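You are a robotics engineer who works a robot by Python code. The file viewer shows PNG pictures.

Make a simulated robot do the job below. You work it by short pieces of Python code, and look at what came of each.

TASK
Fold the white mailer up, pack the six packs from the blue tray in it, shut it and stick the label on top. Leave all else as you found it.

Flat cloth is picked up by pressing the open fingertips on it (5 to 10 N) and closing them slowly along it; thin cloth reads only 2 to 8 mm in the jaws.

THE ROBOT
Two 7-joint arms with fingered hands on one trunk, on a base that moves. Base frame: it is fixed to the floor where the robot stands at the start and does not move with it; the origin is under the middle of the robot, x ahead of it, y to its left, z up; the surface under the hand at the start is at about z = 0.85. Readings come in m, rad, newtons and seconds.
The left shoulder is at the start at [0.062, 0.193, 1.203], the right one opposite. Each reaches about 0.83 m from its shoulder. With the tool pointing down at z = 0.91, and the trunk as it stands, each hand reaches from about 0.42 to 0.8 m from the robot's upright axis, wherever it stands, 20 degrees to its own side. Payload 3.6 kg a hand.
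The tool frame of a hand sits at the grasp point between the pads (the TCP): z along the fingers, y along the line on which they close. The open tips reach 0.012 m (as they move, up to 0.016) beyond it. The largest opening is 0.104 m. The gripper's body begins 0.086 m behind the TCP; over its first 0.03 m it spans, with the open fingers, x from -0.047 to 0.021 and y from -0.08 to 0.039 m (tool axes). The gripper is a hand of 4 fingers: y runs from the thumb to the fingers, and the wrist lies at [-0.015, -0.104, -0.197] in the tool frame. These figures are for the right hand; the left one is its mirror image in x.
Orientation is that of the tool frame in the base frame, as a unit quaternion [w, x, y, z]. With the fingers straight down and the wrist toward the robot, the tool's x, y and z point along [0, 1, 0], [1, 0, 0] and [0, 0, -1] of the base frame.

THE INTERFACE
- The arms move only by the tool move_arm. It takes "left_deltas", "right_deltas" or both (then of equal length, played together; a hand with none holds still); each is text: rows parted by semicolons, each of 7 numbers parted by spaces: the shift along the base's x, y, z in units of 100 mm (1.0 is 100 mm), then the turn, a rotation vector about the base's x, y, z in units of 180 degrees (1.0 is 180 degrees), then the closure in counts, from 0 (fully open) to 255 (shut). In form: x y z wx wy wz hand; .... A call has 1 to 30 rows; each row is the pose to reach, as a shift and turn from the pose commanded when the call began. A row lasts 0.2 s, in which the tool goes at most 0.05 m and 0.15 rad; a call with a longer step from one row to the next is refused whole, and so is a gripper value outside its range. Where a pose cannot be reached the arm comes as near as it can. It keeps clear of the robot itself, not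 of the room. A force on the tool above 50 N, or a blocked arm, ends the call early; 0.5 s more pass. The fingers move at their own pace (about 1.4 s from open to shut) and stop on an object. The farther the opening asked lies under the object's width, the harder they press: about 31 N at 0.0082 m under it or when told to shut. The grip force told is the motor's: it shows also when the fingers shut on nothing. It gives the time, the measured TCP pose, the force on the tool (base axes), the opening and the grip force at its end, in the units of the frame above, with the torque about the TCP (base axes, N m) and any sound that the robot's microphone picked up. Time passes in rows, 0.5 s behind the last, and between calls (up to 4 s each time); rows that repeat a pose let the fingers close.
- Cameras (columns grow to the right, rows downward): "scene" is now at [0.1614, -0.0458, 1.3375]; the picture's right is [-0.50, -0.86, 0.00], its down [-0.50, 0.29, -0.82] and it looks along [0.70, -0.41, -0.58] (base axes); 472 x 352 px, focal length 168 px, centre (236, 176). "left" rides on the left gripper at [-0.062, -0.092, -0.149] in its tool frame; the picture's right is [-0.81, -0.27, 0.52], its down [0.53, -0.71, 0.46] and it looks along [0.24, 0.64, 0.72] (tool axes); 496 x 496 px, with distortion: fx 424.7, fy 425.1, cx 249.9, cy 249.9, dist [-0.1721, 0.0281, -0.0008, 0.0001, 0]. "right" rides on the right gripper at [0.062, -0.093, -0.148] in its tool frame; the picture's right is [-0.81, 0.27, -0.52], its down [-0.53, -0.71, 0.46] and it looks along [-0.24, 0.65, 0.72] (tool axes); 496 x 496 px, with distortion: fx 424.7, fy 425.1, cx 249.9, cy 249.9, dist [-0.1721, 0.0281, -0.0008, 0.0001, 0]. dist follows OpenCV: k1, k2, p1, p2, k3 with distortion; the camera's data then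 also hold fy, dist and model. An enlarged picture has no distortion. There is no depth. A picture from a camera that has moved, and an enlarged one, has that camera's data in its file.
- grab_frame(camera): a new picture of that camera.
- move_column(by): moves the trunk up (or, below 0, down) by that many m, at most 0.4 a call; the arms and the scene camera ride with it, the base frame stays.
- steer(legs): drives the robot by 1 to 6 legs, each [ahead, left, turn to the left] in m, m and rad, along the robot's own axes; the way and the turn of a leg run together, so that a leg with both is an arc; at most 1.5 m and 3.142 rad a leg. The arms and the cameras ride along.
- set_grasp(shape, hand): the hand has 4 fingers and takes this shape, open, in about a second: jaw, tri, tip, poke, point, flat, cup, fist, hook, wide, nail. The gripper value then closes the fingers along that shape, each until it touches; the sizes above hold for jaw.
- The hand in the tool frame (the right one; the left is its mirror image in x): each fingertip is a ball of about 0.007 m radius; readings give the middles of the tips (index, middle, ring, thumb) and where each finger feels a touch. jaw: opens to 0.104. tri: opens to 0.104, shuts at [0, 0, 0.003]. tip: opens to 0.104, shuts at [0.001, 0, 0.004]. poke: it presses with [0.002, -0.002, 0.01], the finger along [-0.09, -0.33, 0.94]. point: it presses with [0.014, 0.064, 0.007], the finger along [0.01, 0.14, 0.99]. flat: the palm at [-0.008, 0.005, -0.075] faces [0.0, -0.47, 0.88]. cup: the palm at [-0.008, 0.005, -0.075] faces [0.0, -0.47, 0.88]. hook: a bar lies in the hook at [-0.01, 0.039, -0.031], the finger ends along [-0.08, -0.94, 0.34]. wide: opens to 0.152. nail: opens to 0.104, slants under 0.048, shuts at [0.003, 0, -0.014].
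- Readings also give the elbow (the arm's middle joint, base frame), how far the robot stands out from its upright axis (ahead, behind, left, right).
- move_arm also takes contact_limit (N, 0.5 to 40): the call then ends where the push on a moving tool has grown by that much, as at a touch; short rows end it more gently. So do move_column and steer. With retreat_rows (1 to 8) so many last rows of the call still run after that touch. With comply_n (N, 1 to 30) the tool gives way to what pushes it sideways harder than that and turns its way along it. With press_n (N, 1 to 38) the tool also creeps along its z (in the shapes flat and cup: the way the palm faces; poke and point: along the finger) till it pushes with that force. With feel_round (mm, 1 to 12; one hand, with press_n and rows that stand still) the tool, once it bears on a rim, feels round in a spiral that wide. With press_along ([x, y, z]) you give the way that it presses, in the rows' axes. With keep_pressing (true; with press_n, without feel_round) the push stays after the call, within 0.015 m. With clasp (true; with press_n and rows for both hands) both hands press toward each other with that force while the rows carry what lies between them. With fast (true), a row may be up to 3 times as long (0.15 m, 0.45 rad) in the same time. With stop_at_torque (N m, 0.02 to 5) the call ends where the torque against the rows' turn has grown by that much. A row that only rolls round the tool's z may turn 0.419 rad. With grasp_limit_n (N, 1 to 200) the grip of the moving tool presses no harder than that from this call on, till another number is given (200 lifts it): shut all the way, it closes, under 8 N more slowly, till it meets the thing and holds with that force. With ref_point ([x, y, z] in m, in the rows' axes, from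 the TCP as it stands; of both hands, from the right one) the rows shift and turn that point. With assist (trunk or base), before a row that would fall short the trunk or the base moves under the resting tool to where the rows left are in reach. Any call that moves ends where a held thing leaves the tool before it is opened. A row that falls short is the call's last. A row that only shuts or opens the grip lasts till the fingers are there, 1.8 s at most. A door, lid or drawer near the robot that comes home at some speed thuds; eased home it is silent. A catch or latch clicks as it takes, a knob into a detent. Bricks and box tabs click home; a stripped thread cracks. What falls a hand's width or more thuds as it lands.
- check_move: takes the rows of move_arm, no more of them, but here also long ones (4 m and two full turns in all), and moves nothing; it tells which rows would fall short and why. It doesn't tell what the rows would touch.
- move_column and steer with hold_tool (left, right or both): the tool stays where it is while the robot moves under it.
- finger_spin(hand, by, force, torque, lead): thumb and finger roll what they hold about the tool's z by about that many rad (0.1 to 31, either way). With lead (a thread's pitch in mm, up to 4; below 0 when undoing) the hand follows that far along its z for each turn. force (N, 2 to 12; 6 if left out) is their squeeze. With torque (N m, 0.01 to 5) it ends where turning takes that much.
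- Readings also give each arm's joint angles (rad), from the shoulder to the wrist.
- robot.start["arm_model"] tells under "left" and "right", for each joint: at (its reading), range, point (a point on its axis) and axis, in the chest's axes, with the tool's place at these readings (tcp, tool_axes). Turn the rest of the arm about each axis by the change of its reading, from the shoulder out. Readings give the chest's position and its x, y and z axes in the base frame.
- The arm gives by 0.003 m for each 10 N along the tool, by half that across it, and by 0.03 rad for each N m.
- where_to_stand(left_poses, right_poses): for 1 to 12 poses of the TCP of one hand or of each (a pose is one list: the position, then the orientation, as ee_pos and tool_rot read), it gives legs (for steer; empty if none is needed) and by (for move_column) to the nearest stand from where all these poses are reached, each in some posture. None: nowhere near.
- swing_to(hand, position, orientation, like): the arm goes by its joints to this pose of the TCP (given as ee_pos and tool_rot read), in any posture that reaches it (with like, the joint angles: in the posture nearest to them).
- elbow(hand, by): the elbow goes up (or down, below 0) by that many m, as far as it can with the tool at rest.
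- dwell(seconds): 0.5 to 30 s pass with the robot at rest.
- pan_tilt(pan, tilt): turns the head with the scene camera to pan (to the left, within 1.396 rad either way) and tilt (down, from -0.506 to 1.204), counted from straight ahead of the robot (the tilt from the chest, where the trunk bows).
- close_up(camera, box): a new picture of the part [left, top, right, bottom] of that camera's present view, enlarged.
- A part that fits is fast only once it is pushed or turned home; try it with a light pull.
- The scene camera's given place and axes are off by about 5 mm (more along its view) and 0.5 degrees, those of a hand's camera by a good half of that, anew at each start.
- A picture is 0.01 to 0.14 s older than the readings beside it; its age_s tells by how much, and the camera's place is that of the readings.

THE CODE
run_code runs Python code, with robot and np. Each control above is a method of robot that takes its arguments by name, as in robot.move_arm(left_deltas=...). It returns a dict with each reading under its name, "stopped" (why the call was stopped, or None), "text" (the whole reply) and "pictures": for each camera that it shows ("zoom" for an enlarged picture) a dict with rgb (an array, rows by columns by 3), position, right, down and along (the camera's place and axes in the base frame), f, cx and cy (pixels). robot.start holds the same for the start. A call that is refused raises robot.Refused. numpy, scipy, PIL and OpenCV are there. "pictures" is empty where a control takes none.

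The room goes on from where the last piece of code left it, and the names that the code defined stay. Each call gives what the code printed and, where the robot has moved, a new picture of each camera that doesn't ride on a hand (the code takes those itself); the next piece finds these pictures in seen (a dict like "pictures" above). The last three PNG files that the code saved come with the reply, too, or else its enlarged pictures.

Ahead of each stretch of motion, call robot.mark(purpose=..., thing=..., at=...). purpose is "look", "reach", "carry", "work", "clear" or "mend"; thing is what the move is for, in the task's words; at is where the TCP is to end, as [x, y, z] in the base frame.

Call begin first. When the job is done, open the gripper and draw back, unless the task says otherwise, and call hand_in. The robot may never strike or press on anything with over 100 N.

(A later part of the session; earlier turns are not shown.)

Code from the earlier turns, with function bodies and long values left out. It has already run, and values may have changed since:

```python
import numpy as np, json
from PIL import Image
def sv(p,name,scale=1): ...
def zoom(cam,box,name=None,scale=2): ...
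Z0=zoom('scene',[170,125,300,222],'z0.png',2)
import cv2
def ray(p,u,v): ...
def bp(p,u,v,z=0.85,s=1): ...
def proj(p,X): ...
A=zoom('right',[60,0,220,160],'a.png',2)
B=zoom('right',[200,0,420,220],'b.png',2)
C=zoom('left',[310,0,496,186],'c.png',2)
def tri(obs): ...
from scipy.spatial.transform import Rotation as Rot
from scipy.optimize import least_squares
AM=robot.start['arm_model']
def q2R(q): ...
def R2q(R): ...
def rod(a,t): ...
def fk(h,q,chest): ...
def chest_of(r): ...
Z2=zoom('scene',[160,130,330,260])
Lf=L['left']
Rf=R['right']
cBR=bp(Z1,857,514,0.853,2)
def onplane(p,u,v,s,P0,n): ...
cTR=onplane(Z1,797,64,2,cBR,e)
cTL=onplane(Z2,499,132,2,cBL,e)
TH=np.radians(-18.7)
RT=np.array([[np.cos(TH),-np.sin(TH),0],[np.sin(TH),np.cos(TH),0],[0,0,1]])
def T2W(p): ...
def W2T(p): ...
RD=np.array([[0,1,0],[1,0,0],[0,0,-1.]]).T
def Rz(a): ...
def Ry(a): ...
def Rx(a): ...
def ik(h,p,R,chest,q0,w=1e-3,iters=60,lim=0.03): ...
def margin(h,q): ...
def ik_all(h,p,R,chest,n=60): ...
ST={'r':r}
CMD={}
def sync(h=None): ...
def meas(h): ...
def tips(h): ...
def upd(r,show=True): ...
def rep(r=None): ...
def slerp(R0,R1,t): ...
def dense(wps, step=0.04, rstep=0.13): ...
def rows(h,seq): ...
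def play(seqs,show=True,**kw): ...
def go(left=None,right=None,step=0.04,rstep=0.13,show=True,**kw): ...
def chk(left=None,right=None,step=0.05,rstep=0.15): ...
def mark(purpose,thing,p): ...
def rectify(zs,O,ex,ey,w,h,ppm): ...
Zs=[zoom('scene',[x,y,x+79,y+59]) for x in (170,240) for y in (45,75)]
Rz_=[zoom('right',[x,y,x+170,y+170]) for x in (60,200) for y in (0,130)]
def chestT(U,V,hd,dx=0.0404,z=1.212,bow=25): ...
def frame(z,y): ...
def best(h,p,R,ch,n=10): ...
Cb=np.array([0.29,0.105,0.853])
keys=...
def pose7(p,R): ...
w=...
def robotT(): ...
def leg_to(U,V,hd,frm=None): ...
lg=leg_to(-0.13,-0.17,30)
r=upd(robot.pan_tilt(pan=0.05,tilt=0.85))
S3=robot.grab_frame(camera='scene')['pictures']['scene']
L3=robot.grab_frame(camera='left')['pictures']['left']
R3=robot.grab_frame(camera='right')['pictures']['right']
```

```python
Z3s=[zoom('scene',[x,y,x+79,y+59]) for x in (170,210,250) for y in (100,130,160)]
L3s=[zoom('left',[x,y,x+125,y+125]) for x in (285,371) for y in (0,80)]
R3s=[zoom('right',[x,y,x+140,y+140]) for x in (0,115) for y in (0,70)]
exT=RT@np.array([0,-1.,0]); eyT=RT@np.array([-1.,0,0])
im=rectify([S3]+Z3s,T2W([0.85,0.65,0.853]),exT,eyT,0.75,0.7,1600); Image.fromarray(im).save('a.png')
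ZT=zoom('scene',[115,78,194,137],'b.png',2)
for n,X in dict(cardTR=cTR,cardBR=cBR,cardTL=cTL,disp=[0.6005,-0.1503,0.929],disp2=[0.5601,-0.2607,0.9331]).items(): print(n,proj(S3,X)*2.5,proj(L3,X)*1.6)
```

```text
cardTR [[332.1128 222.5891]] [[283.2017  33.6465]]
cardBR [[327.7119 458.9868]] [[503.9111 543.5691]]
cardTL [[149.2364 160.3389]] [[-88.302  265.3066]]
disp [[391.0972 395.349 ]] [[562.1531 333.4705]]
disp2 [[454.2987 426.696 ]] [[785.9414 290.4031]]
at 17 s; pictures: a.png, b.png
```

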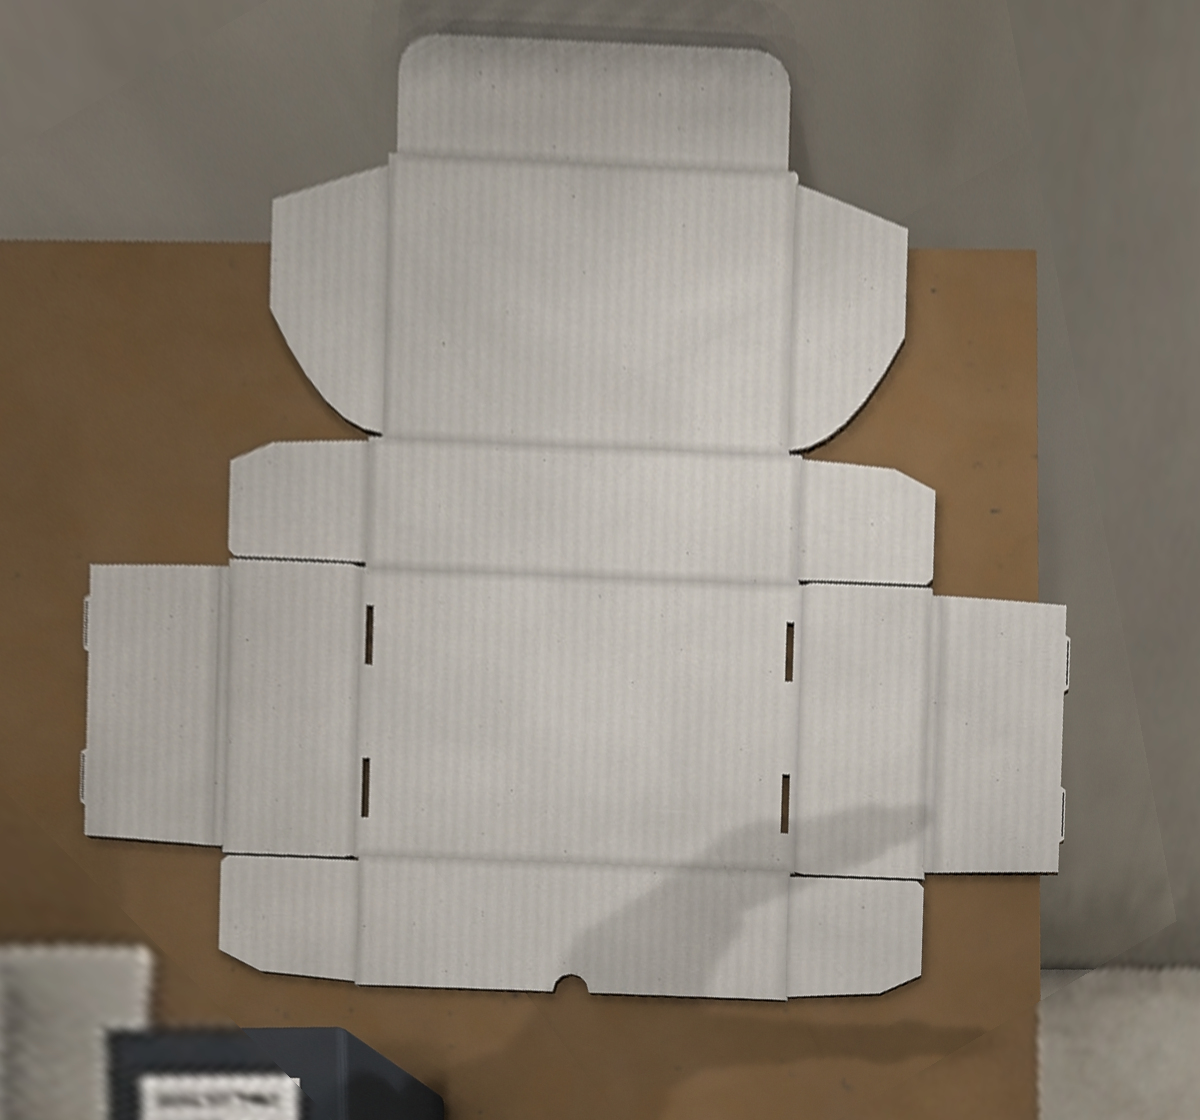

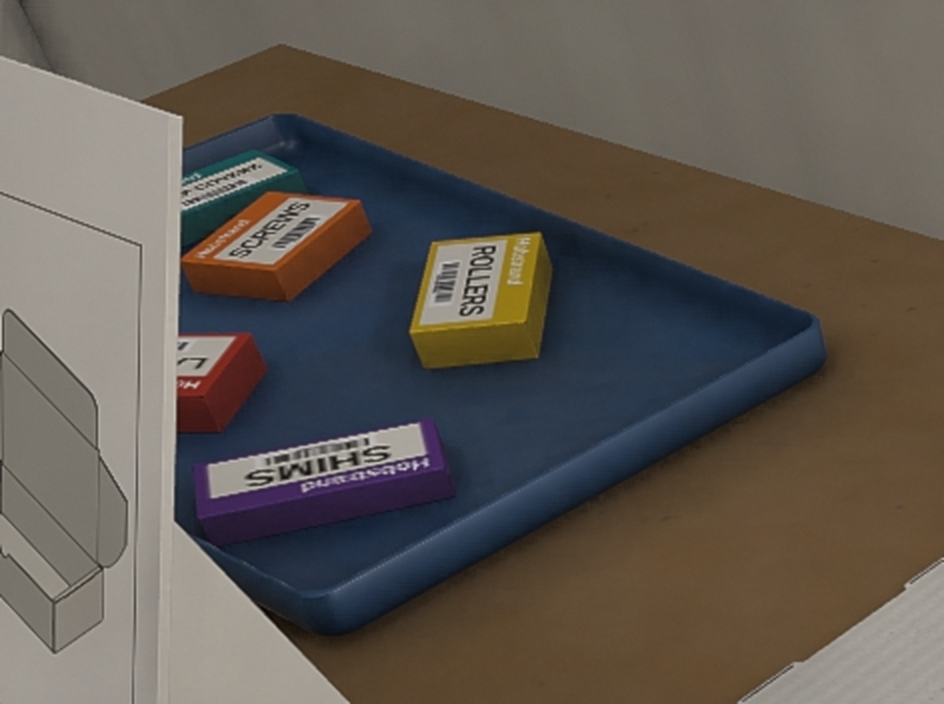

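```python
from scipy.ndimage import map_coordinates, gaussian_filter1d
CAL={c:np.zeros(6) for c in('scene','left','right')}
def cam(p,c,cal=None,odo=None):
    # corrected camera, in TABLE frame
    d=CAL[c] if cal is None else cal
    Rm=RT.T@Rot.from_matrix(np.stack([p['right'],p['down'],p['along']],1)).as_matrix(); o=W2T(p['position'])+Rm@d[:3]
    Rm=Rm@Rot.from_rotvec(d[3:]).as_matrix()
    if odo is not None:
        Q=Rz(np.degrees(odo[2])); c0=np.array([-0.2,0,0]); o=Q@(o-c0)+c0+np.array([odo[0],odo[1],0]); Rm=Q@Rm
    q=dict(p); q.update(position=o,right=Rm[:,0],down=Rm[:,1],along=Rm[:,2]); return q
def bpv(p,uv,z):
    x=(uv[:,0]-p['cx'])/p['f']; y=(uv[:,1]-p['cy'])/p['f']
    d=p['along']+x[:,None]*p['right']+y[:,None]*p['down']; return p['position']+d*((z-p['position'][2])/d[:,2])[:,None]
SH=dict(sx0=.029,sx1=.065,sy0=.129,sy1=.134,wi=.084,ye=.305,ey=.22,ex=.166,fx=.17,fy=.198,tx=.425,ty=.122)
# segments: (axis, param, sign, outward dir, range along the other axis)
SEG=[]
for s in (1,-1):
    for t in (1,-1):
        SEG+=[(0,'wi',t,t,(s*.235,s*.298)),(1,'ey',s,s,(t*.102,t*.148)),(0,'ex',t,t,(s*.145,s*.19))]
    SEG+=[(1,'ye',s,s,(-.022,.022)),(1,'ye',s,s,(.071,.08)),(1,'ye',s,s,(-.08,-.071)),(0,'fx',-1,-1,(s*.02,s*.125)),(1,'fy',s,s,(.256,.308)),(1,'ty',s,s,(.357,.395))]
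SEG+=[(0,'tx',1,1,(-.09,.09))]
views=[(z,'scene',0) for z in Zs+[Z0]]+[(z,'right',0) for z in Rz_+[A,B]]+[(C,'left',0)]+[(z,'scene',1) for z in Z3s]+[(z,'left',1) for z in L3s]+[(z,'right',1) for z in R3s]
def edge_obs(q,Xs,Ns,rad):
    # white (inside) to non-white (outside) crossing along Ns
    g=q['rgb'][:,:,2].astype(float); H,W=g.shape; ts=np.linspace(-rad,rad,161); out=[]
    for i,(X,N) in enumerate(zip(Xs,Ns)):
        P=X+ts[:,None]*N
        if ((P-q['position'])@q['along']).min()<0.02: continue
        uv=proj(q,P)
        if uv.min()<2 or uv[:,0].max()>W-3 or uv[:,1].max()>H-3: continue
        v=map_coordinates(g,[uv[:,1],uv[:,0]],order=1); a=np.median(v[:12]); b=np.median(v[-12:])
        if a<120 or b>a*0.72 or v[:12].std()>12: continue
        j=np.argmax(v<a*0.72)
        if j<8: continue
        lo=v[j:j+25].min(); th=(a+lo)/2; j=np.argmax(v<th); f=(v[j-1]-th)/(v[j-1]-v[j])
        out.append((i,uv[j-1]*(1-f)+uv[j]*f))
    return out
def samples(sh,pose,z):
    X=[];N=[];I=[]
    for k,(ax,pn,sg,od,(a,b)) in enumerate(SEG):
        for t in np.linspace(a,b,max(2,int(abs(b-a)/0.012))):
            p=np.zeros(3); p[ax]=sg*sh[pn]; p[1-ax]=t; n=np.zeros(3); n[ax]=od; X.append(p); N.append(n); I.append(k)
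    Q=Rz(pose[2]); return np.array(X)@Q.T+[pose[0],pose[1],z],np.array(N)@Q.T,np.array(I)
names=list(SH)
def unpack(x): return dict(zip(names,x[:12])),x[12:15],x[15],{c:x[16+6*i:22+6*i] for i,c in enumerate(('scene','left','right'))},x[34:37]
x=np.r_[[SH[n] for n in names],0.398,0.286,-2.2,0.854,np.zeros(21)]
def collect(x,rad):
    sh,pose,z,cal,odo=unpack(x); X,N,I=samples(sh,pose,z); O=[]
    for p,c,s in views:
        e=edge_obs(cam(p,c,cal[c],odo if s else None),X,N,rad)
        if e: O.append((p,c,s,I[[i for i,_ in e]],np.array([u for _,u in e])))
    return O
def resid(x,O,split=False):
    sh,pose,z,cal,odo=unpack(x); out=[]
    axs=np.array([s[0] for s in SEG]); val=np.array([s[2]*sh[s[1]] for s in SEG])
    for p,c,s,I,uv in O:
        P=(bpv(cam(p,c,cal[c],odo if s else None),uv,z)-[pose[0],pose[1],z])@Rz(pose[2])
        out.append((P[np.arange(len(I)),axs[I]]-val[I])/0.0006)
    if split: return out
    pri=[cal['scene']/[.004,.004,.007,.007,.007,.007],cal['left']/[.002,.002,.004,.004,.004,.004],cal['right']/[.002,.002,.004,.004,.004,.004],odo/[.003,.003,.004],(x[:12]-[SH[n] for n in names])/0.02]
    return np.concatenate(out+[3*np.concatenate(pri)])
for rad in (0.035,0.025,0.015,0.008,0.005):
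    O=collect(x,rad); x=least_squares(resid,x,args=(O,),loss='soft_l1',x_scale=0.01).x
    rs=resid(x,O,True); print(rad,sum(map(len,rs)),np.median(np.abs(np.concatenate(rs)))*0.6)
sh,pose,z0,cal,odo=unpack(x); print({k:round(v,4) for k,v in sh.items()},pose,z0,cal,odo)
print([(o[1][0],o[2],len(q),round(float(np.median(np.abs(q))*0.6),2)) for o,q in zip(O,rs)])
```

```text
0.035 452 0.29285839975459754
0.025 536 0.28344444818107634
0.015 555 0.263727753547105
0.008 560 0.22804301495052415
0.005 566 0.21303770152131254
{'sx0': np.float64(0.029), 'sx1': np.float64(0.065), 'sy0': np.float64(0.129), 'sy1': np.float64(0.134), 'wi': np.float64(0.0828), 'ye': np.float64(0.2952), 'ey': np.float64(0.2129), 'ex': np.float64(0.1606), 'fx': np.float64(0.1652), 'fy': np.float64(0.1916), 'tx': np.float64(0.4074), 'ty': np.float64(0.1178)} [ 0.3879  0.2776 -1.9328] 0.853118814142005 {'scene': array([-0.0003,  0.0021,  0.0074, -0.0105,  0.0056, -0.0007]), 'left': array([ 0.0001,  0.0021, -0.0019,  0.0009,  0.0002,  0.0017]), 'right': array([0.0029, 0.0031, 0.001 , 0.0021, 0.0004, 0.0022])} [-0.0005 -0.0007 -0.0002]
[('s', 0, 24, 0.16), ('s', 0, 25, 0.25), ('s', 0, 28, 0.26), ('s', 0, 31, 0.19), ('s', 0, 79, 0.42), ('r', 0, 31, 0.18), ('r', 0, 9, 0.02), ('r', 0, 11, 0.21), ('r', 0, 8, 0.08), ('r', 0, 29, 0.21), ('r', 0, 19, 0.13), ('l', 0, 26, 0.24), ('s', 1, 27, 0.23), ('s', 1, 24, 0.09), ('s', 1, 17, 0.05), ('s', 1, 15, 0.18), ('s', 1, 4, 0.01), ('s', 1, 15, 0.08), ('s', 1, 21, 0.23), ('s', 1, 17, 0.22), ('s', 1, 21, 0.29), ('l', 1, 15, 0.34), ('l', 1, 14, 0.26), ('l', 1, 3, 1.17), ('l', 1, 8, 0.19), ('r', 1, 7, 0.41), ('r', 1, 13, 0.25), ('r', 1, 18, 0.4), ('r', 1, 7, 0.25)]
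at 17 s; pictures: none, as the robot has not moved
```

```python
CAL.update(cal); XCAL=x.copy()
BOX={'c':np.array([pose[0],pose[1],0.853]),'a':float(pose[2])}
def B2T(p): return np.asarray(p,float)@Rz(BOX['a']).T+BOX['c']
def T2B(p): return (np.asarray(p,float)-BOX['c'])@Rz(BOX['a'])
def topview(cs,x0,x1,y0,y1,z=0,ppm=2000,grid=0.02,name=None,box=True):
    f=B2T if box else (lambda p:np.asarray(p,float)); Q=Rz(BOX['a']) if box else np.eye(3)
    im=rectify(cs,f([x1,y1,z]),Q@[0,-1.,0],Q@[-1.,0,0],y1-y0,x1-x0,ppm).copy()
    if grid:
        for gx in np.arange(np.ceil(x0/grid),np.floor(x1/grid)+1)*grid:
            v=int((x1-gx)*ppm); cv2.line(im,(0,v),(10,v),(255,255,0),1); cv2.putText(im,'%d'%round(gx*1000),(12,v+4),0,0.4,(255,255,0),1)
        for gy in np.arange(np.ceil(y0/grid),np.floor(y1/grid)+1)*grid:
            u=int((y1-gy)*ppm); cv2.line(im,(u,0),(u,10),(255,255,0),1); cv2.putText(im,'%d'%round(gy*1000),(u-12,22),0,0.4,(255,255,0),1)
    if name: Image.fromarray(im).save(name)
    return im
cs=[cam(z,'scene') for z in [S3]+Z3s]
im=topview(cs,-0.18,0.42,-0.31,0.03,ppm=2500,name='a.png')
g=topview(cs,-0.18,0.42,-0.31,0.31,ppm=4000,grid=0)[:,:,1].astype(float)
from scipy.signal import find_peaks
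def dips(prof,start,sgn):
    p=gaussian_filter1d(prof,2); p=gaussian_filter1d(p,40)-p; i,_=find_peaks(p,height=3); return np.round(start+sgn*i/4000,4)
def U_(y): return int((0.31-y)*4000)
def V_(x): return int((0.42-x)*4000)
print('x creases',dips(g[:,U_(0.1):U_(0.03)].mean(1),0.42,-1))
for a,b in ((0.02,-0.02),(0.15,0.10),(-0.1,-0.14),(0.3,0.25),(0.06,0.035)): print('y creases at x',a,b,dips(g[V_(a):V_(b)].mean(0),0.31,-1))
c3=cam(ZT,'scene')
for n,(u,v) in dict(FR=(328,595),BR=(818,315),BL=(280,115)).items(): print('tray',n,bp(c3,u,v,0.875,2))
print('tray FL',bp(cam(Z2,'scene'),430,285,0.875,2),'table BL',bp(c3,281,44,0.85,2))
c4=cam(S3,'scene'); print('corners',bp(c4,664,743,0.85,2.5),bp(c4,814,344,0.85,2.5))
cl=cam(L3,'left'); cl0=cam(Lf,'left'); cr=cam(Rf,'right')
print('disp BL',tri([(cr,75,57,2),(cl0,917,388,2),(cl,565,331,1.6)]),'BR',tri([(cr,229,222,2),(cl,786,289,1.6)]))
print('card TR',tri([(cl,297,49,1.6),(c3,182,117,2)]),'BR',bp(cl,506,548,0.852,1.6),'foot',bp(cl,527,297,0.853,1.6))
```

```text
x creases [ 0.41    0.335   0.1652  0.0872 -0.0862 -0.1655]
y creases at x 0.02 -0.02 [ 0.2975  0.2188  0.212   0.1672  0.134   0.0505  0.0428  0.0353  0.0117 -0.0037 -0.019  -0.0573 -0.0652 -0.0727 -0.1332 -0.1783 -0.211  -0.218
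 -0.2955]
y creases at x 0.15 0.1 [ 0.2155  0.1785  0.1308  0.0665  0.051   0.0277  0.013   0.0047 -0.0185 -0.0338 -0.1032 -0.1297 -0.2135]
y creases at x -0.1 -0.14 [ 0.2152  0.162   0.1302  0.0992  0.0222 -0.0468 -0.0702 -0.0852 -0.0932 -0.13   -0.1755 -0.2135 -0.286 ]
y creases at x 0.3 0.25 [ 0.194   0.1602  0.1225 -0.0555 -0.1223 -0.192  -0.2683]
y creases at x 0.06 0.035 [ 0.3008  0.298   0.2472  0.2185  0.212   0.1288  0.089   0.0655  0.0585  0.0503  0.035   0.012  -0.0037 -0.0262 -0.05   -0.057  -0.0885 -0.1253
 -0.1273 -0.2108 -0.2182 -0.2445 -0.296  -0.2985]
tray FR [0.2894 0.7312 0.875 ]
tray BR [0.5509 0.7217 0.875 ]
tray BL [0.5722 1.1062 0.875 ]
tray FL [0.3165 1.1286 0.875 ] table BL [0.6755 1.2485 0.85  ]
corners [ 0.0002 -0.0022  0.85  ] [0.6771 0.0015 0.85  ]
disp BL (array([0.1576, 0.4799, 0.924 ]), [0.0003, 0.0007, 0.0009]) BR (array([0.1566, 0.3623, 0.9257]), [0.0001, 0.0001])
card TR (array([0.2082, 0.5381, 1.1138]), [0.0005, 0.0005]) BR [0.0571 0.5416 0.852 ] foot [0.247  0.5361 0.853 ]
at 17 s; pictures: a.png
```

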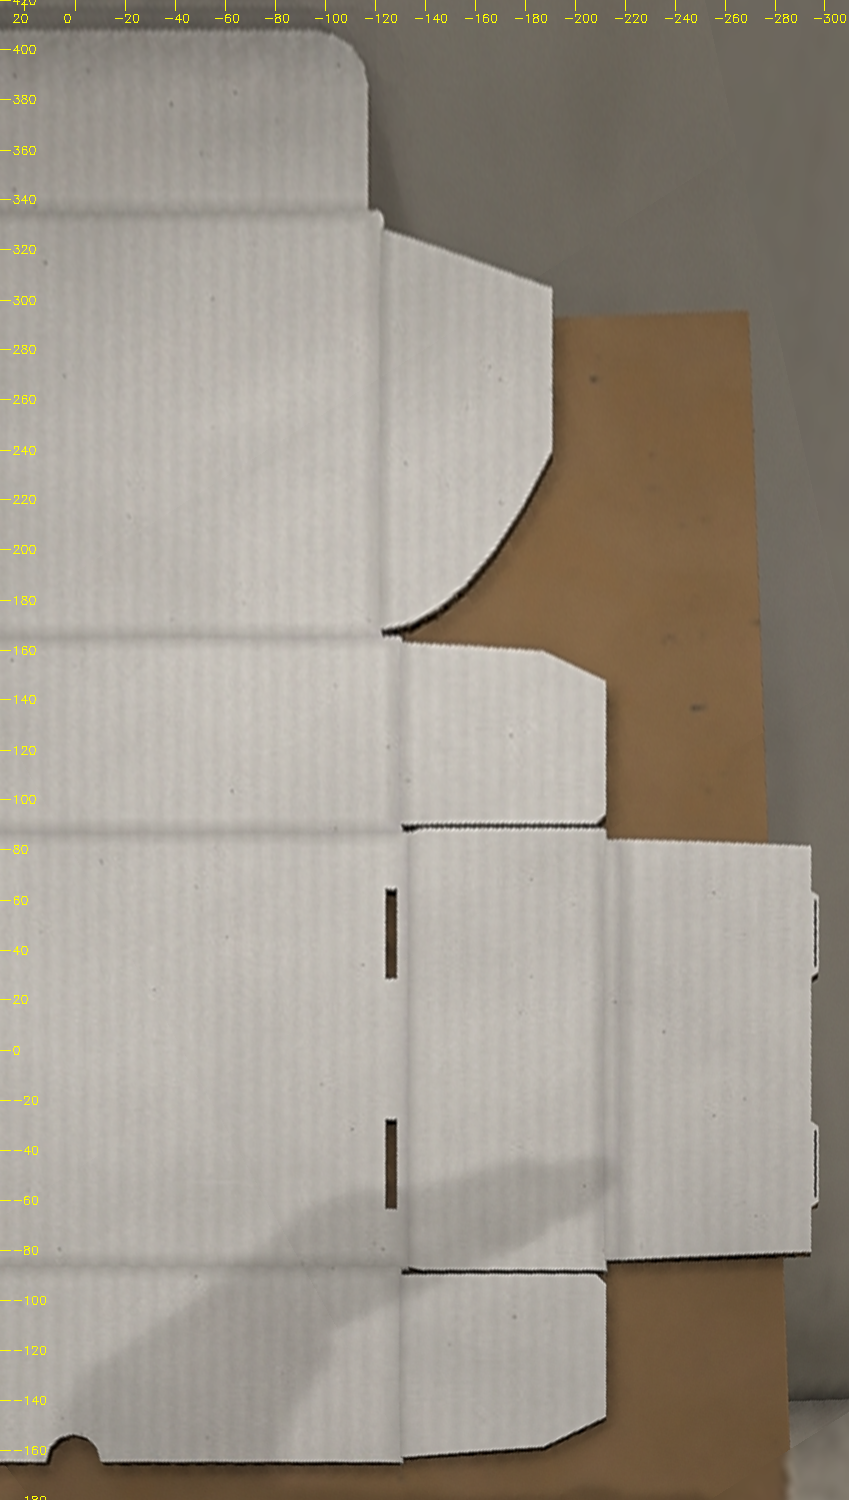

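```python
RB=lambda: Rz(BOX['a'])
p=B2T([-0.06,0.0,0.115])
mark('reach','white mailer',B2T([-0.06,0,0.011]))
chk(left=[(p,RB()@RD,0)])
r=go(left=[(np.array([0.12,0.37,1.05]),Rz(15)@RD,0),(p,RB()@RD,0)])
r=robot.move_column(by=-0.075); upd(r); sync()
print(r['chest position'],r['chest axes'],r['stands out'],r['trunk travel left (down, up)'])
```

```text
every row is in reach
left fingertips at the last pose, as now bent (base frame): [[0.751, -0.423, 0.965], [0.758, -0.407, 0.964], [0.765, -0.391, 0.968], [0.644, -0.376, 0.966]]
  >> left joints allow a turn about the tool's z of: [1.047, -1.92]
  >> stops so far: 1
t 19.6 stopped None
L p [0.3303 0.2807 0.9674] F [-0.6 -0.  -0.1] w 0.1037 g 0.1 q [ 1.57  0.37 -0.97  1.39  0.88 -1.26  0.3 ] elb [-0.04  0.36  1.09]
R p [ 0.2953 -0.2241  1.0444] F [-0.   0.4 -0.3] w 0.1035 g 0.1 q [ 0.49  2.56 -0.69  2.3   0.04  0.04  2.23] elb [ 0.02 -0.35  1.46]
  >> stops so far: 1
t 21.0 stopped None
L p [0.3289 0.2799 0.8951] F [ 0.2 -0.3  0.3] w 0.1037 g 0.0 q [ 1.5   0.28 -0.69  1.49  0.69 -1.45  0.2 ] elb [-0.03  0.34  0.97]
R p [ 0.2963 -0.2246  0.9695] F [ 0.8 -1.  -0.5] w 0.1035 g 0.0 q [ 0.67  2.56 -0.74  2.34 -0.23  0.05  2.47] elb [ 0.02 -0.35  1.38]
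[0.1409, -0.5195, 1.1375] [[0.8463, 0.1322, -0.5161], [-0.1543, 0.988, 0.0], [0.5099, 0.0797, 0.8565]] [0.71, 0.271, 0.335, 0.492] [-0.36, 0.176]
at 21 s; pictures: scene
```

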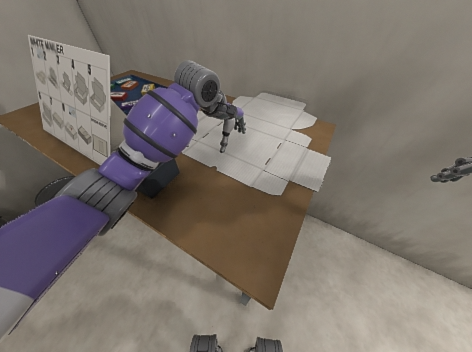

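```python
mark('reach','white mailer',B2T([-0.06,0,0.011]))
r=upd(robot.elbow(hand='left',by=0.14)); sync()
r=go(left=[(B2T([-0.06,0,0.02]),RB()@RD,0)],show=False)
r=go(left=[(B2T([-0.06,0,0.005]),RB()@RD,0)],step=0.003,contact_limit=4)
print(tips('left'))
```

```text
>> stops so far: 1
t 22.8 stopped None
L p [0.3283 0.2789 0.8922] F [ 0.1  0.7 -0.3] w 0.1037 g 0.1 q [ 2.04  0.52 -1.58  1.49  1.18 -0.96  0.58] elb [-0.04  0.41  1.1 ]
R p [ 0.2956 -0.2249  0.969 ] F [ 0.9 -0.5 -0.3] w 0.1035 g 0.2 q [ 0.65  2.56 -0.74  2.34 -0.24  0.04  2.47] elb [ 0.02 -0.35  1.38]
  >> left_touch: [-, [0.009, 0.0623, 0.0106], -, -]
  >> left joints allow a turn about the tool's z of: [1.222, -2.094]
  >> stops so far: 1
  >> stopped in row 5 (left hand): the force on the tool changed by as much as was asked; the commanded pose now lies on the row's line, as far along as the tool got
t 25.0 stopped stopped in row 5 (left hand): the force on the tool changed by as much as was asked; the commanded pose now lies on the row's line, as far along as the tool got
L p [0.3272 0.281  0.8644] F [-0.3 -0.1  1.3] w 0.1035 g 0.0 q [ 1.98  0.52 -1.58  1.48  1.13 -0.91  0.57] elb [-0.04  0.41  1.09]
R p [ 0.2955 -0.225   0.9688] F [ 0.  -0.6 -0.5] w 0.1035 g 0.1 q [ 0.66  2.56 -0.74  2.34 -0.24  0.04  2.47] elb [ 0.02 -0.35  1.38]
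[[0.3851 0.2726 0.8615]
 [0.3865 0.29   0.8608]
 [0.3882 0.307  0.8649]
 [0.2679 0.2834 0.8616]]
at 25 s; pictures: scene
```

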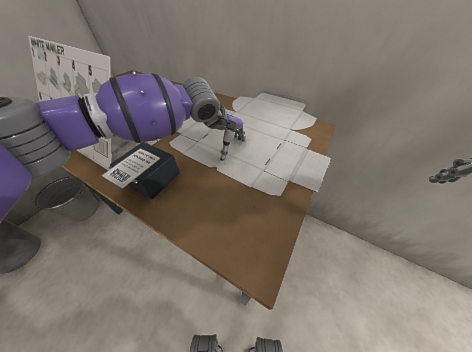

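```python
p0,R0=CMD['left']; off=T2B(p0)
def at(c,a): return np.array([c[0],c[1],0.853])+Rz(a)@off, Rz(a-BOX['a'])@R0, 0
way=[(p0,R0,0)]*4+[at((0.385,0.26),-1.8),at((0.36,0.18),-1.0),at((0.335,0.135),-0.4),at((0.305,0.115),0),at((0.28,0.108),0)]
mark('carry','white mailer',way[-1][0])
r=go(left=way,step=0.022,press_n=7,keep_pressing=True)
sync('left')
print(tips('left'))
```

```text
>> left_still pressing with: 7
  >> left_touch: [-, [0.0119, 0.0607, 0.0119], -, -]
  >> left joints allow a turn about the tool's z of: [3.665, -2.094]
  >> stops so far: 1
t 28.7 stopped None
L p [0.2212 0.1084 0.8615] F [2.7 0.6 4.9] w 0.1038 g 0.1 q [ 1.89  0.4  -1.59  2.07  0.72 -1.34  1.25] elb [-0.02  0.38  1.06]
R p [ 0.2956 -0.225   0.9689] F [-0.6 -1.  -0.3] w 0.1035 g 0.0 q [ 0.66  2.56 -0.74  2.34 -0.24  0.04  2.47] elb [ 0.02 -0.35  1.38]
[[0.2794 0.1019 0.8594]
 [0.2803 0.1194 0.8587]
 [0.2814 0.1364 0.863 ]
 [0.1616 0.1086 0.8586]]
at 29 s; pictures: scene
```

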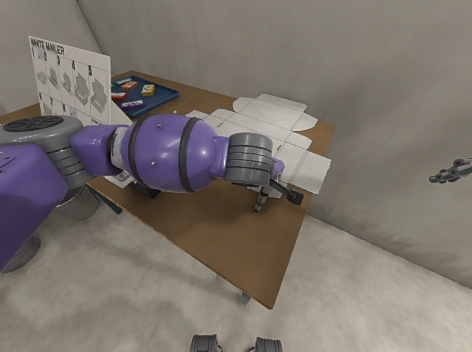

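```python
def shot(c):
    return cam(robot.grab_frame(camera=c)['pictures'][c],c)
def zm(c,box,name=None,scale=2):
    return cam(zoom(c,box,name,scale),c)
def zat(c,P,half,name=None,scale=2):
    p=shot(c); u,v=proj(p,P)[0]; H,W=p['rgb'].shape[:2]; hy=half*H/W
    u=np.clip(u,half,W-half); v=np.clip(v,hy,H-hy)
    return zm(c,[u-half,v-hy,u+half,v+hy],name,scale)
def fitpose(cs,pose0,segs=None,rads=(0.02,0.01,0.005)):
    ps=np.array(pose0,float); axs=np.array([s[0] for s in SEG]); val=np.array([s[2]*sh[s[1]] for s in SEG])
    for rad in rads:
        X,N,I=samples(sh,ps,0.853)
        if segs is not None:
            k=np.array([segs(SEG[i]) for i in I]); X,N,I=X[k],N[k],I[k]
        P=[];II=[]
        for q in cs:
            e=edge_obs(q,X,N,rad)
            if e: P.append(bpv(q,np.array([u for _,u in e]),0.853)); II.append(I[[i for i,_ in e]])
        P=np.vstack(P); II=np.concatenate(II)
        f=lambda v:(((P-[v[0],v[1],0])@Rz(v[2]))[np.arange(len(II)),axs[II]]-val[II])/0.0005
        ps=least_squares(f,ps,loss='cauchy',x_scale=[.01,.01,1]).x
    return ps,len(II),np.median(np.abs(f(ps)))*0.5
cs=[zm('scene',[x,y,x+79,y+59]) for x in (180,220,258) for y in (90,125,150)]
print(fitpose(cs,[BOX['c'][0],BOX['c'][1],BOX['a']]))
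sv(shot('left'),'a.png',1.6)
```

```text
(array([ 0.383 ,  0.2758, -2.5759]), 91, np.float64(0.27046955463597144))
at 29 s; pictures: a.png
```

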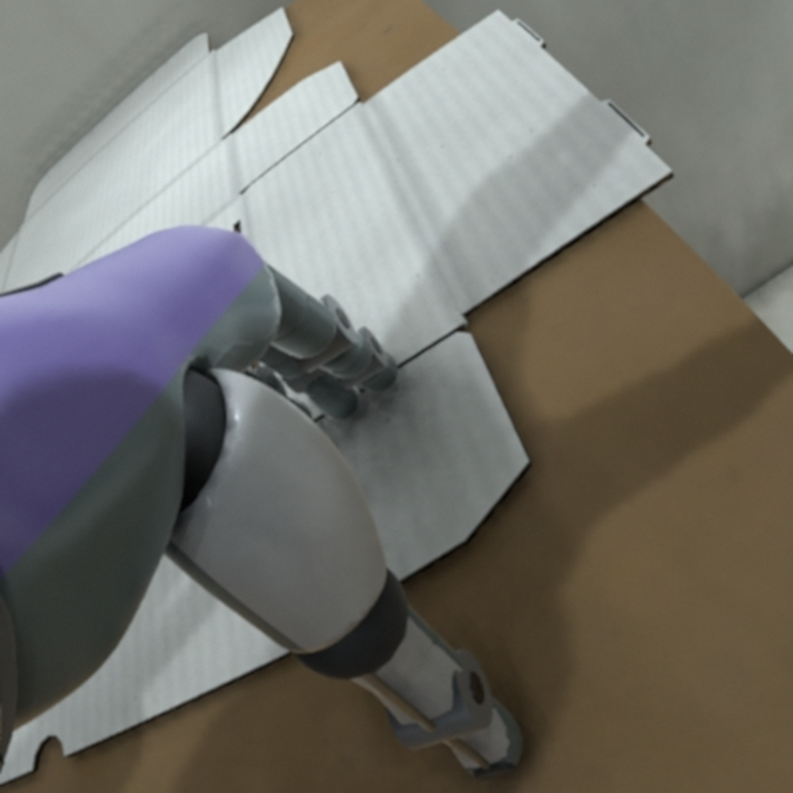

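```python
ps=fitpose(cs,[0.383,0.2758,-2.57])[0]; BOX.update(c=np.array([ps[0],ps[1],0.853]),a=float(ps[2]))
def chT():
    cp,cR=chest_of(ST['r']); return W2T(cp),RT.T@cR
def qnow(h): return np.array(ST['r'][h+'_joint angles'])
RU=frame([0,1,0],[0,0,-1])
ch=chT(); print(fk('right',qnow('right'),ch)[2][1])
for p,R in [((0.425,-0.07,0.852),RU),((0.32,-0.18,0.852),RU),((0.515,-0.03,0.852),Rz(-5)@Ry(-15)@RU),((0.29,-0.03,0.98),Rz(0)@Ry(-90)@RU)]:
    sols=ik_all('right',np.array(p),R,ch,50); sols.sort(key=lambda q:fk('right',q,ch)[2][3][2]); print(p)
    for q in sols[::max(1,len(sols)//9)]: print('  ',q.round(2),margin('right',q).min().round(2),fk('right',q,ch)[2][3].round(3))
```

```text
[-0.0568 -0.1797  1.1285]
(0.425, -0.07, 0.852)
   [ 1.01  0.34  0.58  1.35 -2.15  1.93 -1.38] 0.08 [ 0.135 -0.216  0.883]
   [ 0.85  0.82 -0.01  1.35 -1.48  1.41 -1.25] 0.6 [ 0.131 -0.339  0.935]
   [ 0.91  1.04 -0.35  1.35  1.96 -1.18  1.83] 0.83 [ 0.142 -0.373  0.982]
   [ 1.37  1.24 -1.14  1.35 -0.73  0.93 -1.51] 1.07 [ 0.165 -0.388  1.053]
   [ 1.98  0.04  1.98  1.35 -1.   -1.92  0.61] 0.09 [ 0.233 -0.072  1.076]
   [ 1.91  1.25 -1.89  1.35  2.75 -0.84  1.43] 0.11 [ 0.182 -0.38   1.095]
   [-1.12  1.9   1.1   1.35 -0.3   0.82 -1.76] 0.03 [ 0.186 -0.376  1.104]
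   [ 2.29  1.16 -2.47  1.35 -0.01  0.8  -1.95] 0.1 [ 0.199 -0.36   1.132]
   [ 2.31  1.15 -2.49  1.35  0.01  0.8  -1.96] 0.07 [ 0.2   -0.359  1.134]
   [ 2.32  0.31  2.51  1.35 -1.58 -1.47  0.48] 0.05 [ 0.252 -0.144  1.166]
   [-0.64  2.44 -0.14  1.35 -2.18 -1.04  0.62] 0.13 [ 0.241 -0.256  1.191]
(0.32, -0.18, 0.852)
   [ 0.54  0.49  0.77  1.67 -1.75  1.97 -1.32] 0.04 [ 0.038 -0.315  0.862]
   [ 0.11  0.94  0.5   1.67  1.91 -1.37  1.77] 0.63 [ 0.021 -0.433  0.961]
   [-0.47  1.36  0.57  1.67 -0.68  0.96 -1.68] 0.69 [ 0.059 -0.467  1.08 ]
   [-1.07  1.45  1.03  1.67 -0.47  0.88 -1.83] 0.08 [ 0.078 -0.462  1.114]
   [ 2.14  0.29  2.17  1.67 -1.46 -1.89  0.08] 0.12 [ 0.255 -0.145  1.121]
   [ 1.23  1.67 -1.36  1.67  2.83 -0.85  1.19] 0.03 [ 0.091 -0.456  1.135]
   [ 1.04  1.68 -1.19  1.67 -0.27  0.84 -1.98] 0.85 [ 0.094 -0.454  1.139]
   [ 0.15  1.83 -0.51  1.67  0.12  0.82 -2.28] 0.72 [ 0.127 -0.428  1.179]
   [-0.63  2.53 -0.68  1.67 -1.88 -1.4   0.13] 0.03 [ 0.241 -0.242  1.204]
   [-0.41  2.3  -0.54  1.67 -2.19 -1.12  0.27] 0.27 [ 0.21  -0.314  1.223]
(0.515, -0.03, 0.852)
   [ 1.16  0.39  0.39  1.08 -2.16  1.52 -1.58] 0.49 [ 0.17  -0.208  0.914]
   [ 1.36  0.14  0.91  1.08  0.41 -1.74  1.3 ] 0.27 [ 0.183 -0.129  0.933]
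   [ 1.37  0.99 -0.94  1.08 -1.    0.85 -1.57] 1.04 [ 0.194 -0.327  1.012]
   [ 1.52  1.03 -1.22  1.07 -0.79  0.78 -1.65] 1.04 [ 0.201 -0.33   1.034]
   [ 1.91  0.05  1.9   1.08 -0.69 -1.65  0.71] 0.35 [ 0.23  -0.077  1.056]
   [ 2.06  0.13  2.2   1.08 -0.99 -1.51  0.58] 0.37 [ 0.243 -0.094  1.096]
   [ 2.18  0.92 -2.47  1.08  0.35  0.68 -2.26] 0.1 [ 0.235 -0.295  1.12 ]
   [ 2.21  0.9  -2.53  1.07  0.42  0.69 -2.3 ] 0.04 [ 0.236 -0.291  1.124]
   [-0.82  2.46  0.11  1.08 -2.12 -0.86  0.57] 0.1 [ 0.25  -0.238  1.152]
(0.29, -0.03, 0.98)
   [ 0.53 -0.14  0.73  2.31 -1.88  1.32 -2.48] 0.2 [-0.051 -0.151  0.817]
   [ 0.33  0.14  0.55  2.31  1.35 -0.96  0.77] 0.2 [-0.066 -0.251  0.823]
   [ 0.81 -0.37  1.    2.31 -2.01  1.68 -2.62] 0.03 [-0.013 -0.055  0.844]
   [ 0.04  0.72  0.33  2.31 -1.73  0.3  -2.16] 0.2 [-0.035 -0.407  0.914]
   [-0.09  0.98  0.27  2.31  0.03 -0.03  2.48] 0.2 [-0.001 -0.448  0.977]
   [-0.1   1.02  0.27  2.31  2.28  0.05  0.24] 0.2 [ 0.004 -0.452  0.985]
   [ 2.42  1.68 -2.54  2.31 -1.41 -0.54 -2.16] 0.03 [ 0.08  -0.46   1.101]
   [ 2.42  1.68 -2.54  2.31  1.73  0.54  0.98] 0.03 [ 0.08  -0.46   1.101]
   [ 2.4   1.67 -2.51  2.31  1.73  0.54  0.98] 0.06 [ 0.081 -0.46   1.102]
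   [ 0.39  1.68 -0.61  2.31  1.76  0.73  1.04] 0.2 [ 0.111 -0.444  1.142]
at 29 s; pictures: none, as the robot has not moved
```

```python
pg=np.array([0.425,-0.085,0.853]); ch=chT()
qg,e=ik('right',pg,RU,ch,[1.1,1.1,-0.7,1.35,2.15,-1.05,1.75]); print(qg,e)
q0=qnow('right')
for t in np.linspace(0,1,11):
    p,Rm,P,_=fk('right',q0+(qg-q0)*t,ch); print(round(t,1),p.round(3),'f',(p+Rm@[0,0.06,0.004]).round(3),'th',(p+Rm@[0,-0.06,0.004]).round(3),'w',P[5].round(2),'e',P[3].round(2))
```

```text
[ 1.0451  1.1839 -0.6663  1.3349  2.2048 -1.0623  1.713 ] 1.7750750798462556e-05
0.0 [ 0.296 -0.225  0.969] f [ 0.349 -0.197  0.966] th [ 0.243 -0.253  0.965] w [ 0.21 -0.29  1.17] e [ 0.02 -0.35  1.38]
0.1 [ 0.353 -0.224  0.984] f [ 0.411 -0.209  0.99 ] th [ 0.296 -0.239  0.97 ] w [ 0.23 -0.3   1.16] e [ 0.03 -0.38  1.35]
0.2 [ 0.402 -0.238  0.992] f [ 0.461 -0.237  1.003] th [ 0.344 -0.236  0.974] w [ 0.26 -0.31  1.15] e [ 0.05 -0.41  1.32]
0.3 [ 0.44  -0.259  0.988] f [ 0.498 -0.273  0.997] th [ 0.385 -0.241  0.972] w [ 0.28 -0.32  1.13] e [ 0.06 -0.43  1.28]
0.4 [ 0.465 -0.278  0.969] f [ 0.519 -0.306  0.971] th [ 0.415 -0.247  0.961] w [ 0.3  -0.33  1.11] e [ 0.07 -0.44  1.25]
0.5 [ 0.478 -0.287  0.938] f [ 0.525 -0.323  0.928] th [ 0.434 -0.247  0.941] w [ 0.32 -0.34  1.09] e [ 0.08 -0.45  1.21]
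0.6 [ 0.479 -0.279  0.9  ] f [ 0.518 -0.318  0.876] th [ 0.443 -0.234  0.918] w [ 0.34 -0.34  1.07] e [ 0.1  -0.45  1.17]
0.7 [ 0.471 -0.25   0.864] f [ 0.501 -0.286  0.826] th [ 0.443 -0.208  0.897] w [ 0.36 -0.33  1.04] e [ 0.11 -0.45  1.13]
0.8 [ 0.457 -0.203  0.841] f [ 0.477 -0.23   0.791] th [ 0.439 -0.169  0.887] w [ 0.38 -0.32  1.01] e [ 0.12 -0.43  1.09]
0.9 [ 0.441 -0.145  0.836] f [ 0.45  -0.158  0.778] th [ 0.431 -0.124  0.892] w [ 0.4  -0.3   0.99] e [ 0.14 -0.41  1.05]
1.0 [ 0.425 -0.085  0.853] f [ 0.425 -0.081  0.793] th [ 0.425 -0.081  0.913] w [ 0.41 -0.28  0.96] e [ 0.15 -0.39  1.02]
at 29 s; pictures: none, as the robot has not moved
```

```python
def swing(h,p,R,like=None,show=True):
    kw={} if like is None else dict(like=[float(v) for v in like])
    r=robot.swing_to(hand=h,position=[float(v) for v in T2W(p)],orientation=R2q(RT@R),**kw); upd(r,show); CMD[h]=(np.array(p,float),R); return r
def G(w): return int(round(255*(1-w/0.104)))
mark('clear','white mailer',[0.21,0.115,0.92])
r=go(left=[(np.array([0.21,0.115,0.92]),RD,0)])
mark('reach','white mailer',[0.425,-0.016,0.852])
r=swing('right',pg,RU,qg)
pa=np.array([0.425,-0.045,0.852])
r=go(right=[(np.array([0.425,-0.06,0.852]),RU,G(0.026)),(pa,RU,G(0.026))],step=0.008)
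print(tips('right'))
Rn=shot('right'); sv(Rn,'a.png',1.8)
zat('scene',[0.425,-0.03,0.852],39,'b.png')
```

```text
>> left joints allow a turn about the tool's z of: [3.84, -2.443]
  >> stops so far: 1
t 29.5 stopped None
L p [0.209  0.115  0.9173] F [-0.3 -0.2  0.3] w 0.1037 g 0.1 q [ 2.    0.42 -1.5   2.13  0.91 -1.43  1.23] elb [-0.02  0.39  1.09]
R p [ 0.2956 -0.225   0.9691] F [ 0.1 -0.2 -0.2] w 0.1035 g 0.0 q [ 0.66  2.56 -0.74  2.34 -0.24  0.04  2.47] elb [ 0.02 -0.35  1.38]
  >> stops so far: 1
t 32.9 stopped None
L p [0.2095 0.1151 0.9169] F [ 0.3 -0.3  0.5] w 0.1036 g 0.0 q [ 1.99  0.42 -1.5   2.12  0.9  -1.42  1.23] elb [-0.02  0.39  1.1 ]
R p [ 0.4248 -0.0843  0.8528] F [0.9 0.4 0.6] w 0.1038 g 0.1 q [ 1.01  1.16 -0.6   1.33  2.16 -1.09  1.73] elb [ 0.15 -0.39  1.02]
  >> right joints allow a turn about the tool's z of: [0.873, -2.793]
  >> stops so far: 1
t 34.6 stopped None
L p [0.2094 0.1152 0.9169] F [0.5 0.1 0.5] w 0.1036 g 0.0 q [ 1.99  0.42 -1.5   2.12  0.9  -1.42  1.23] elb [-0.02  0.39  1.1 ]
R p [ 0.4251 -0.0457  0.8515] F [-0.3 -0.2  0. ] w 0.0282 g 4.8 q [ 1.06  1.09 -0.64  1.37  2.08 -1.04  1.82] elb [ 0.16 -0.37  1.01]
[[ 0.4307 -0.0424  0.8335]
 [ 0.4142 -0.0428  0.8324]
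 [ 0.3979 -0.0466  0.8314]
 [ 0.4249 -0.0435  0.8724]]
at 35 s; pictures: scene, a.png, b.png
```

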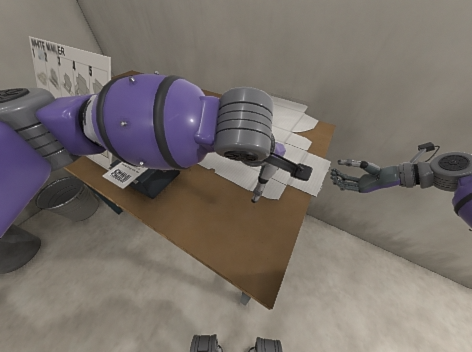

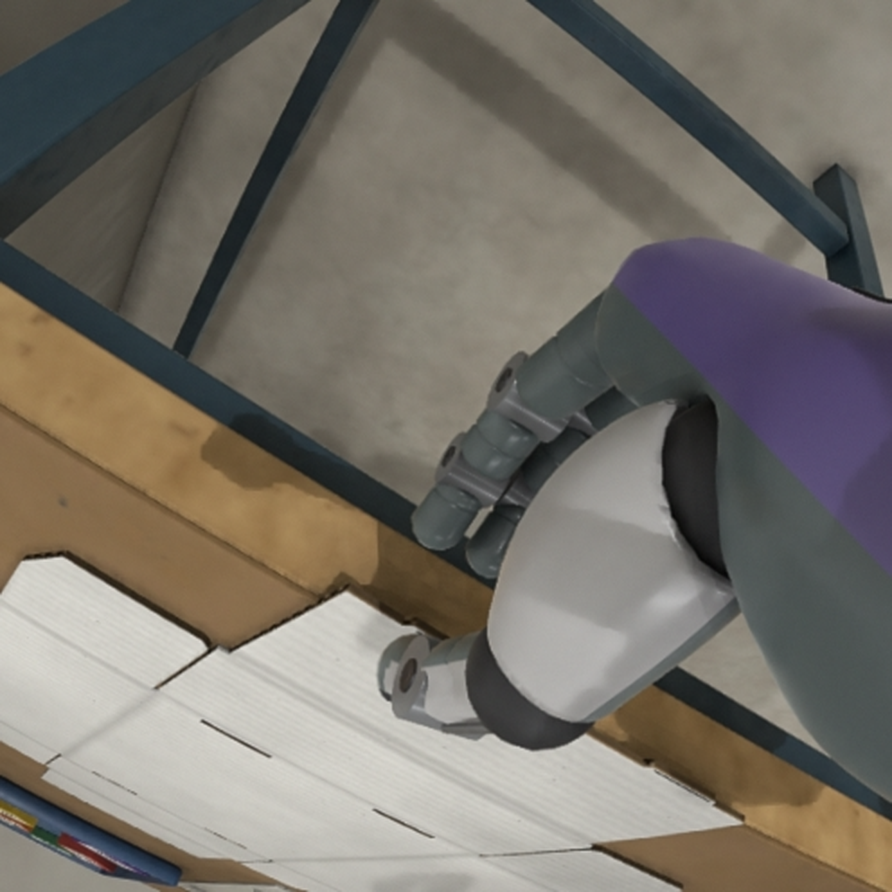

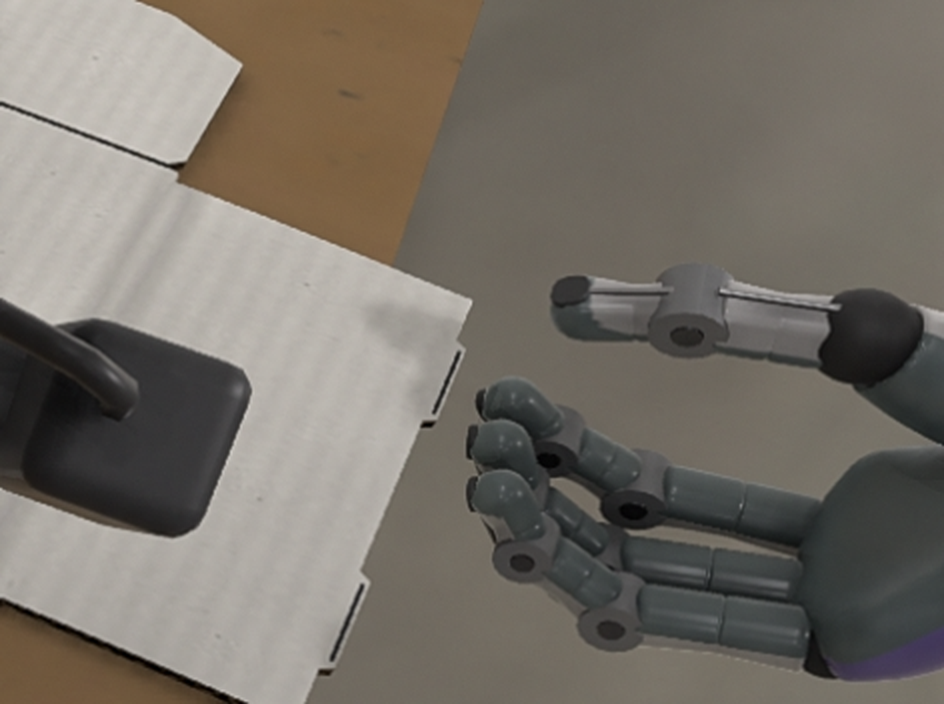

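```python
zb=zat('scene',[0.425,-0.03,0.852],39)
print(proj(zb,tips('right'))*2, 'edge',bp(zb,472,301,0.853,2),'table',bp(zb,395,265,0.85,2), 'tri',tri([(zb,472,301,2),(Rn,348,590,1.8)]))
def cp(r): return r
mark('reach','white mailer',[0.425,-0.0155,0.852])
r=go(right=[(np.array([0.425,-0.0155,0.8515]),RU,G(0.02))],step=0.01,contact_limit=5)
r=go(right=[(None,None,255)],grasp_limit_n=20)
print(tips('right'))
zat('scene',[0.425,-0.03,0.852],39,'b.png')
```

```text
[[505.0646 406.6117]
 [493.8923 449.6835]
 [496.434  498.4874]
 [574.3159 318.1714]] edge [ 0.4433 -0.0236  0.853 ] table [ 0.4511 -0.0033  0.85  ] tri (array([ 0.4406, -0.0241,  0.8535]), [0.0015, 0.0015])
  >> right joints allow a turn about the tool's z of: [0.873, -2.793]
  >> stops so far: 1
t 36.2 stopped None
L p [0.2095 0.1151 0.9169] F [-0.1 -0.8 -0.1] w 0.1036 g 0.2 q [ 1.99  0.42 -1.5   2.12  0.9  -1.42  1.23] elb [-0.02  0.39  1.1 ]
R p [ 0.4237 -0.0152  0.8508] F [-0.6  1.1  0.2] w 0.0216 g 0.0 q [ 1.11  1.04 -0.66  1.39  2.01 -1.02  1.89] elb [ 0.16 -0.36  1.  ]
  >> left_mean force: [0.18, -0.01, 0.16]
  >> right_mean force: [0.28, 0.18, 0.01]
  >> right_touch: [[0.0054, -0.0017, 0.0033], [-0.0098, -0.0008, 0.0043], [-0.0274, -0.002, 0.0007], [0.0002, -0.0041, 0.002]]
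  >> right joints allow a turn about the tool's z of: [0.873, -2.793]
  >> stops so far: 1
t 37.9 stopped None
L p [0.2094 0.1152 0.9169] F [ 0.8 -0.2  0.5] w 0.1036 g 0.0 q [ 1.99  0.42 -1.5   2.12  0.9  -1.42  1.23] elb [-0.02  0.39  1.09]
R p [ 0.4234 -0.0151  0.8508] F [-0.9 -0.2 -1.4] w 0.0 g 20.3 q [ 1.11  1.04 -0.66  1.39  2.01 -1.01  1.89] elb [ 0.16 -0.36  1.  ]
[[ 0.4294 -0.0122  0.8472]
 [ 0.4137 -0.0105  0.8473]
 [ 0.3957 -0.0143  0.846 ]
 [ 0.4236 -0.0117  0.8606]]
at 38 s; pictures: scene, b.png
```

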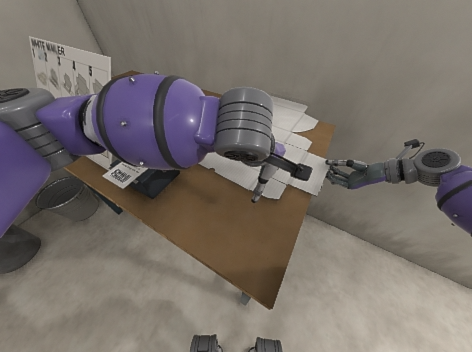

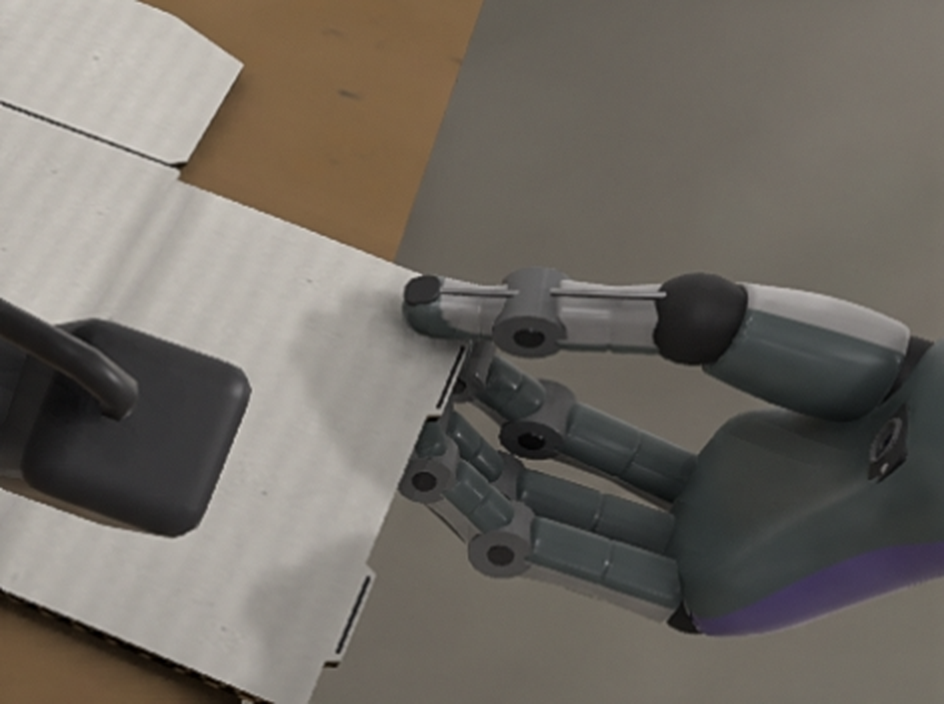

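```python
p0,R0=CMD['right']; off=T2B(p0); a0=BOX['a']
def at(c,a): return np.array([c[0],c[1],0.853])+Rz(a)@off, Rz(a-a0)@R0, 255
way=[at((0.383,0.265),-2.5),at((0.368,0.18),-1.5),at((0.345,0.125),-0.5)]
mark('carry','white mailer',way[-1][0])
r=go(right=way,step=0.018)
cs=[zm('scene',[x,y,x+79,y+59]) for x in (200,250,300) for y in (110,155,200)]
print(fitpose(cs,[0.345,0.125,-0.5],rads=(0.03,0.02,0.01,0.005)))
sv(shot('scene'),'a.png',2)
```

```text
>> right_touch: [[0.0019, -0.001, 0.0033], [-0.009, -0.0016, 0.0044], [-0.0286, -0.0022, 0.0001], [0.0003, -0.0033, 0.0031]]
  >> right joints allow a turn about the tool's z of: [0.873, -2.618]
  >> stops so far: 1
t 40.3 stopped None
L p [0.2093 0.115  0.917 ] F [0.1 0.  0.2] w 0.1036 g 0.0 q [ 2.    0.42 -1.5   2.12  0.9  -1.42  1.23] elb [-0.02  0.39  1.09]
R p [ 0.3976 -0.1636  0.8507] F [ 0.3 -0.3  0.1] w 0.0 g 20.3 q [ 0.77  1.32 -0.5   1.3   2.39 -1.15  1.48] elb [ 0.12 -0.42  1.05]
(array([ 0.3452,  0.1226, -0.5418]), 44, np.float64(0.0761122252304347))
at 40 s; pictures: scene, a.png
```

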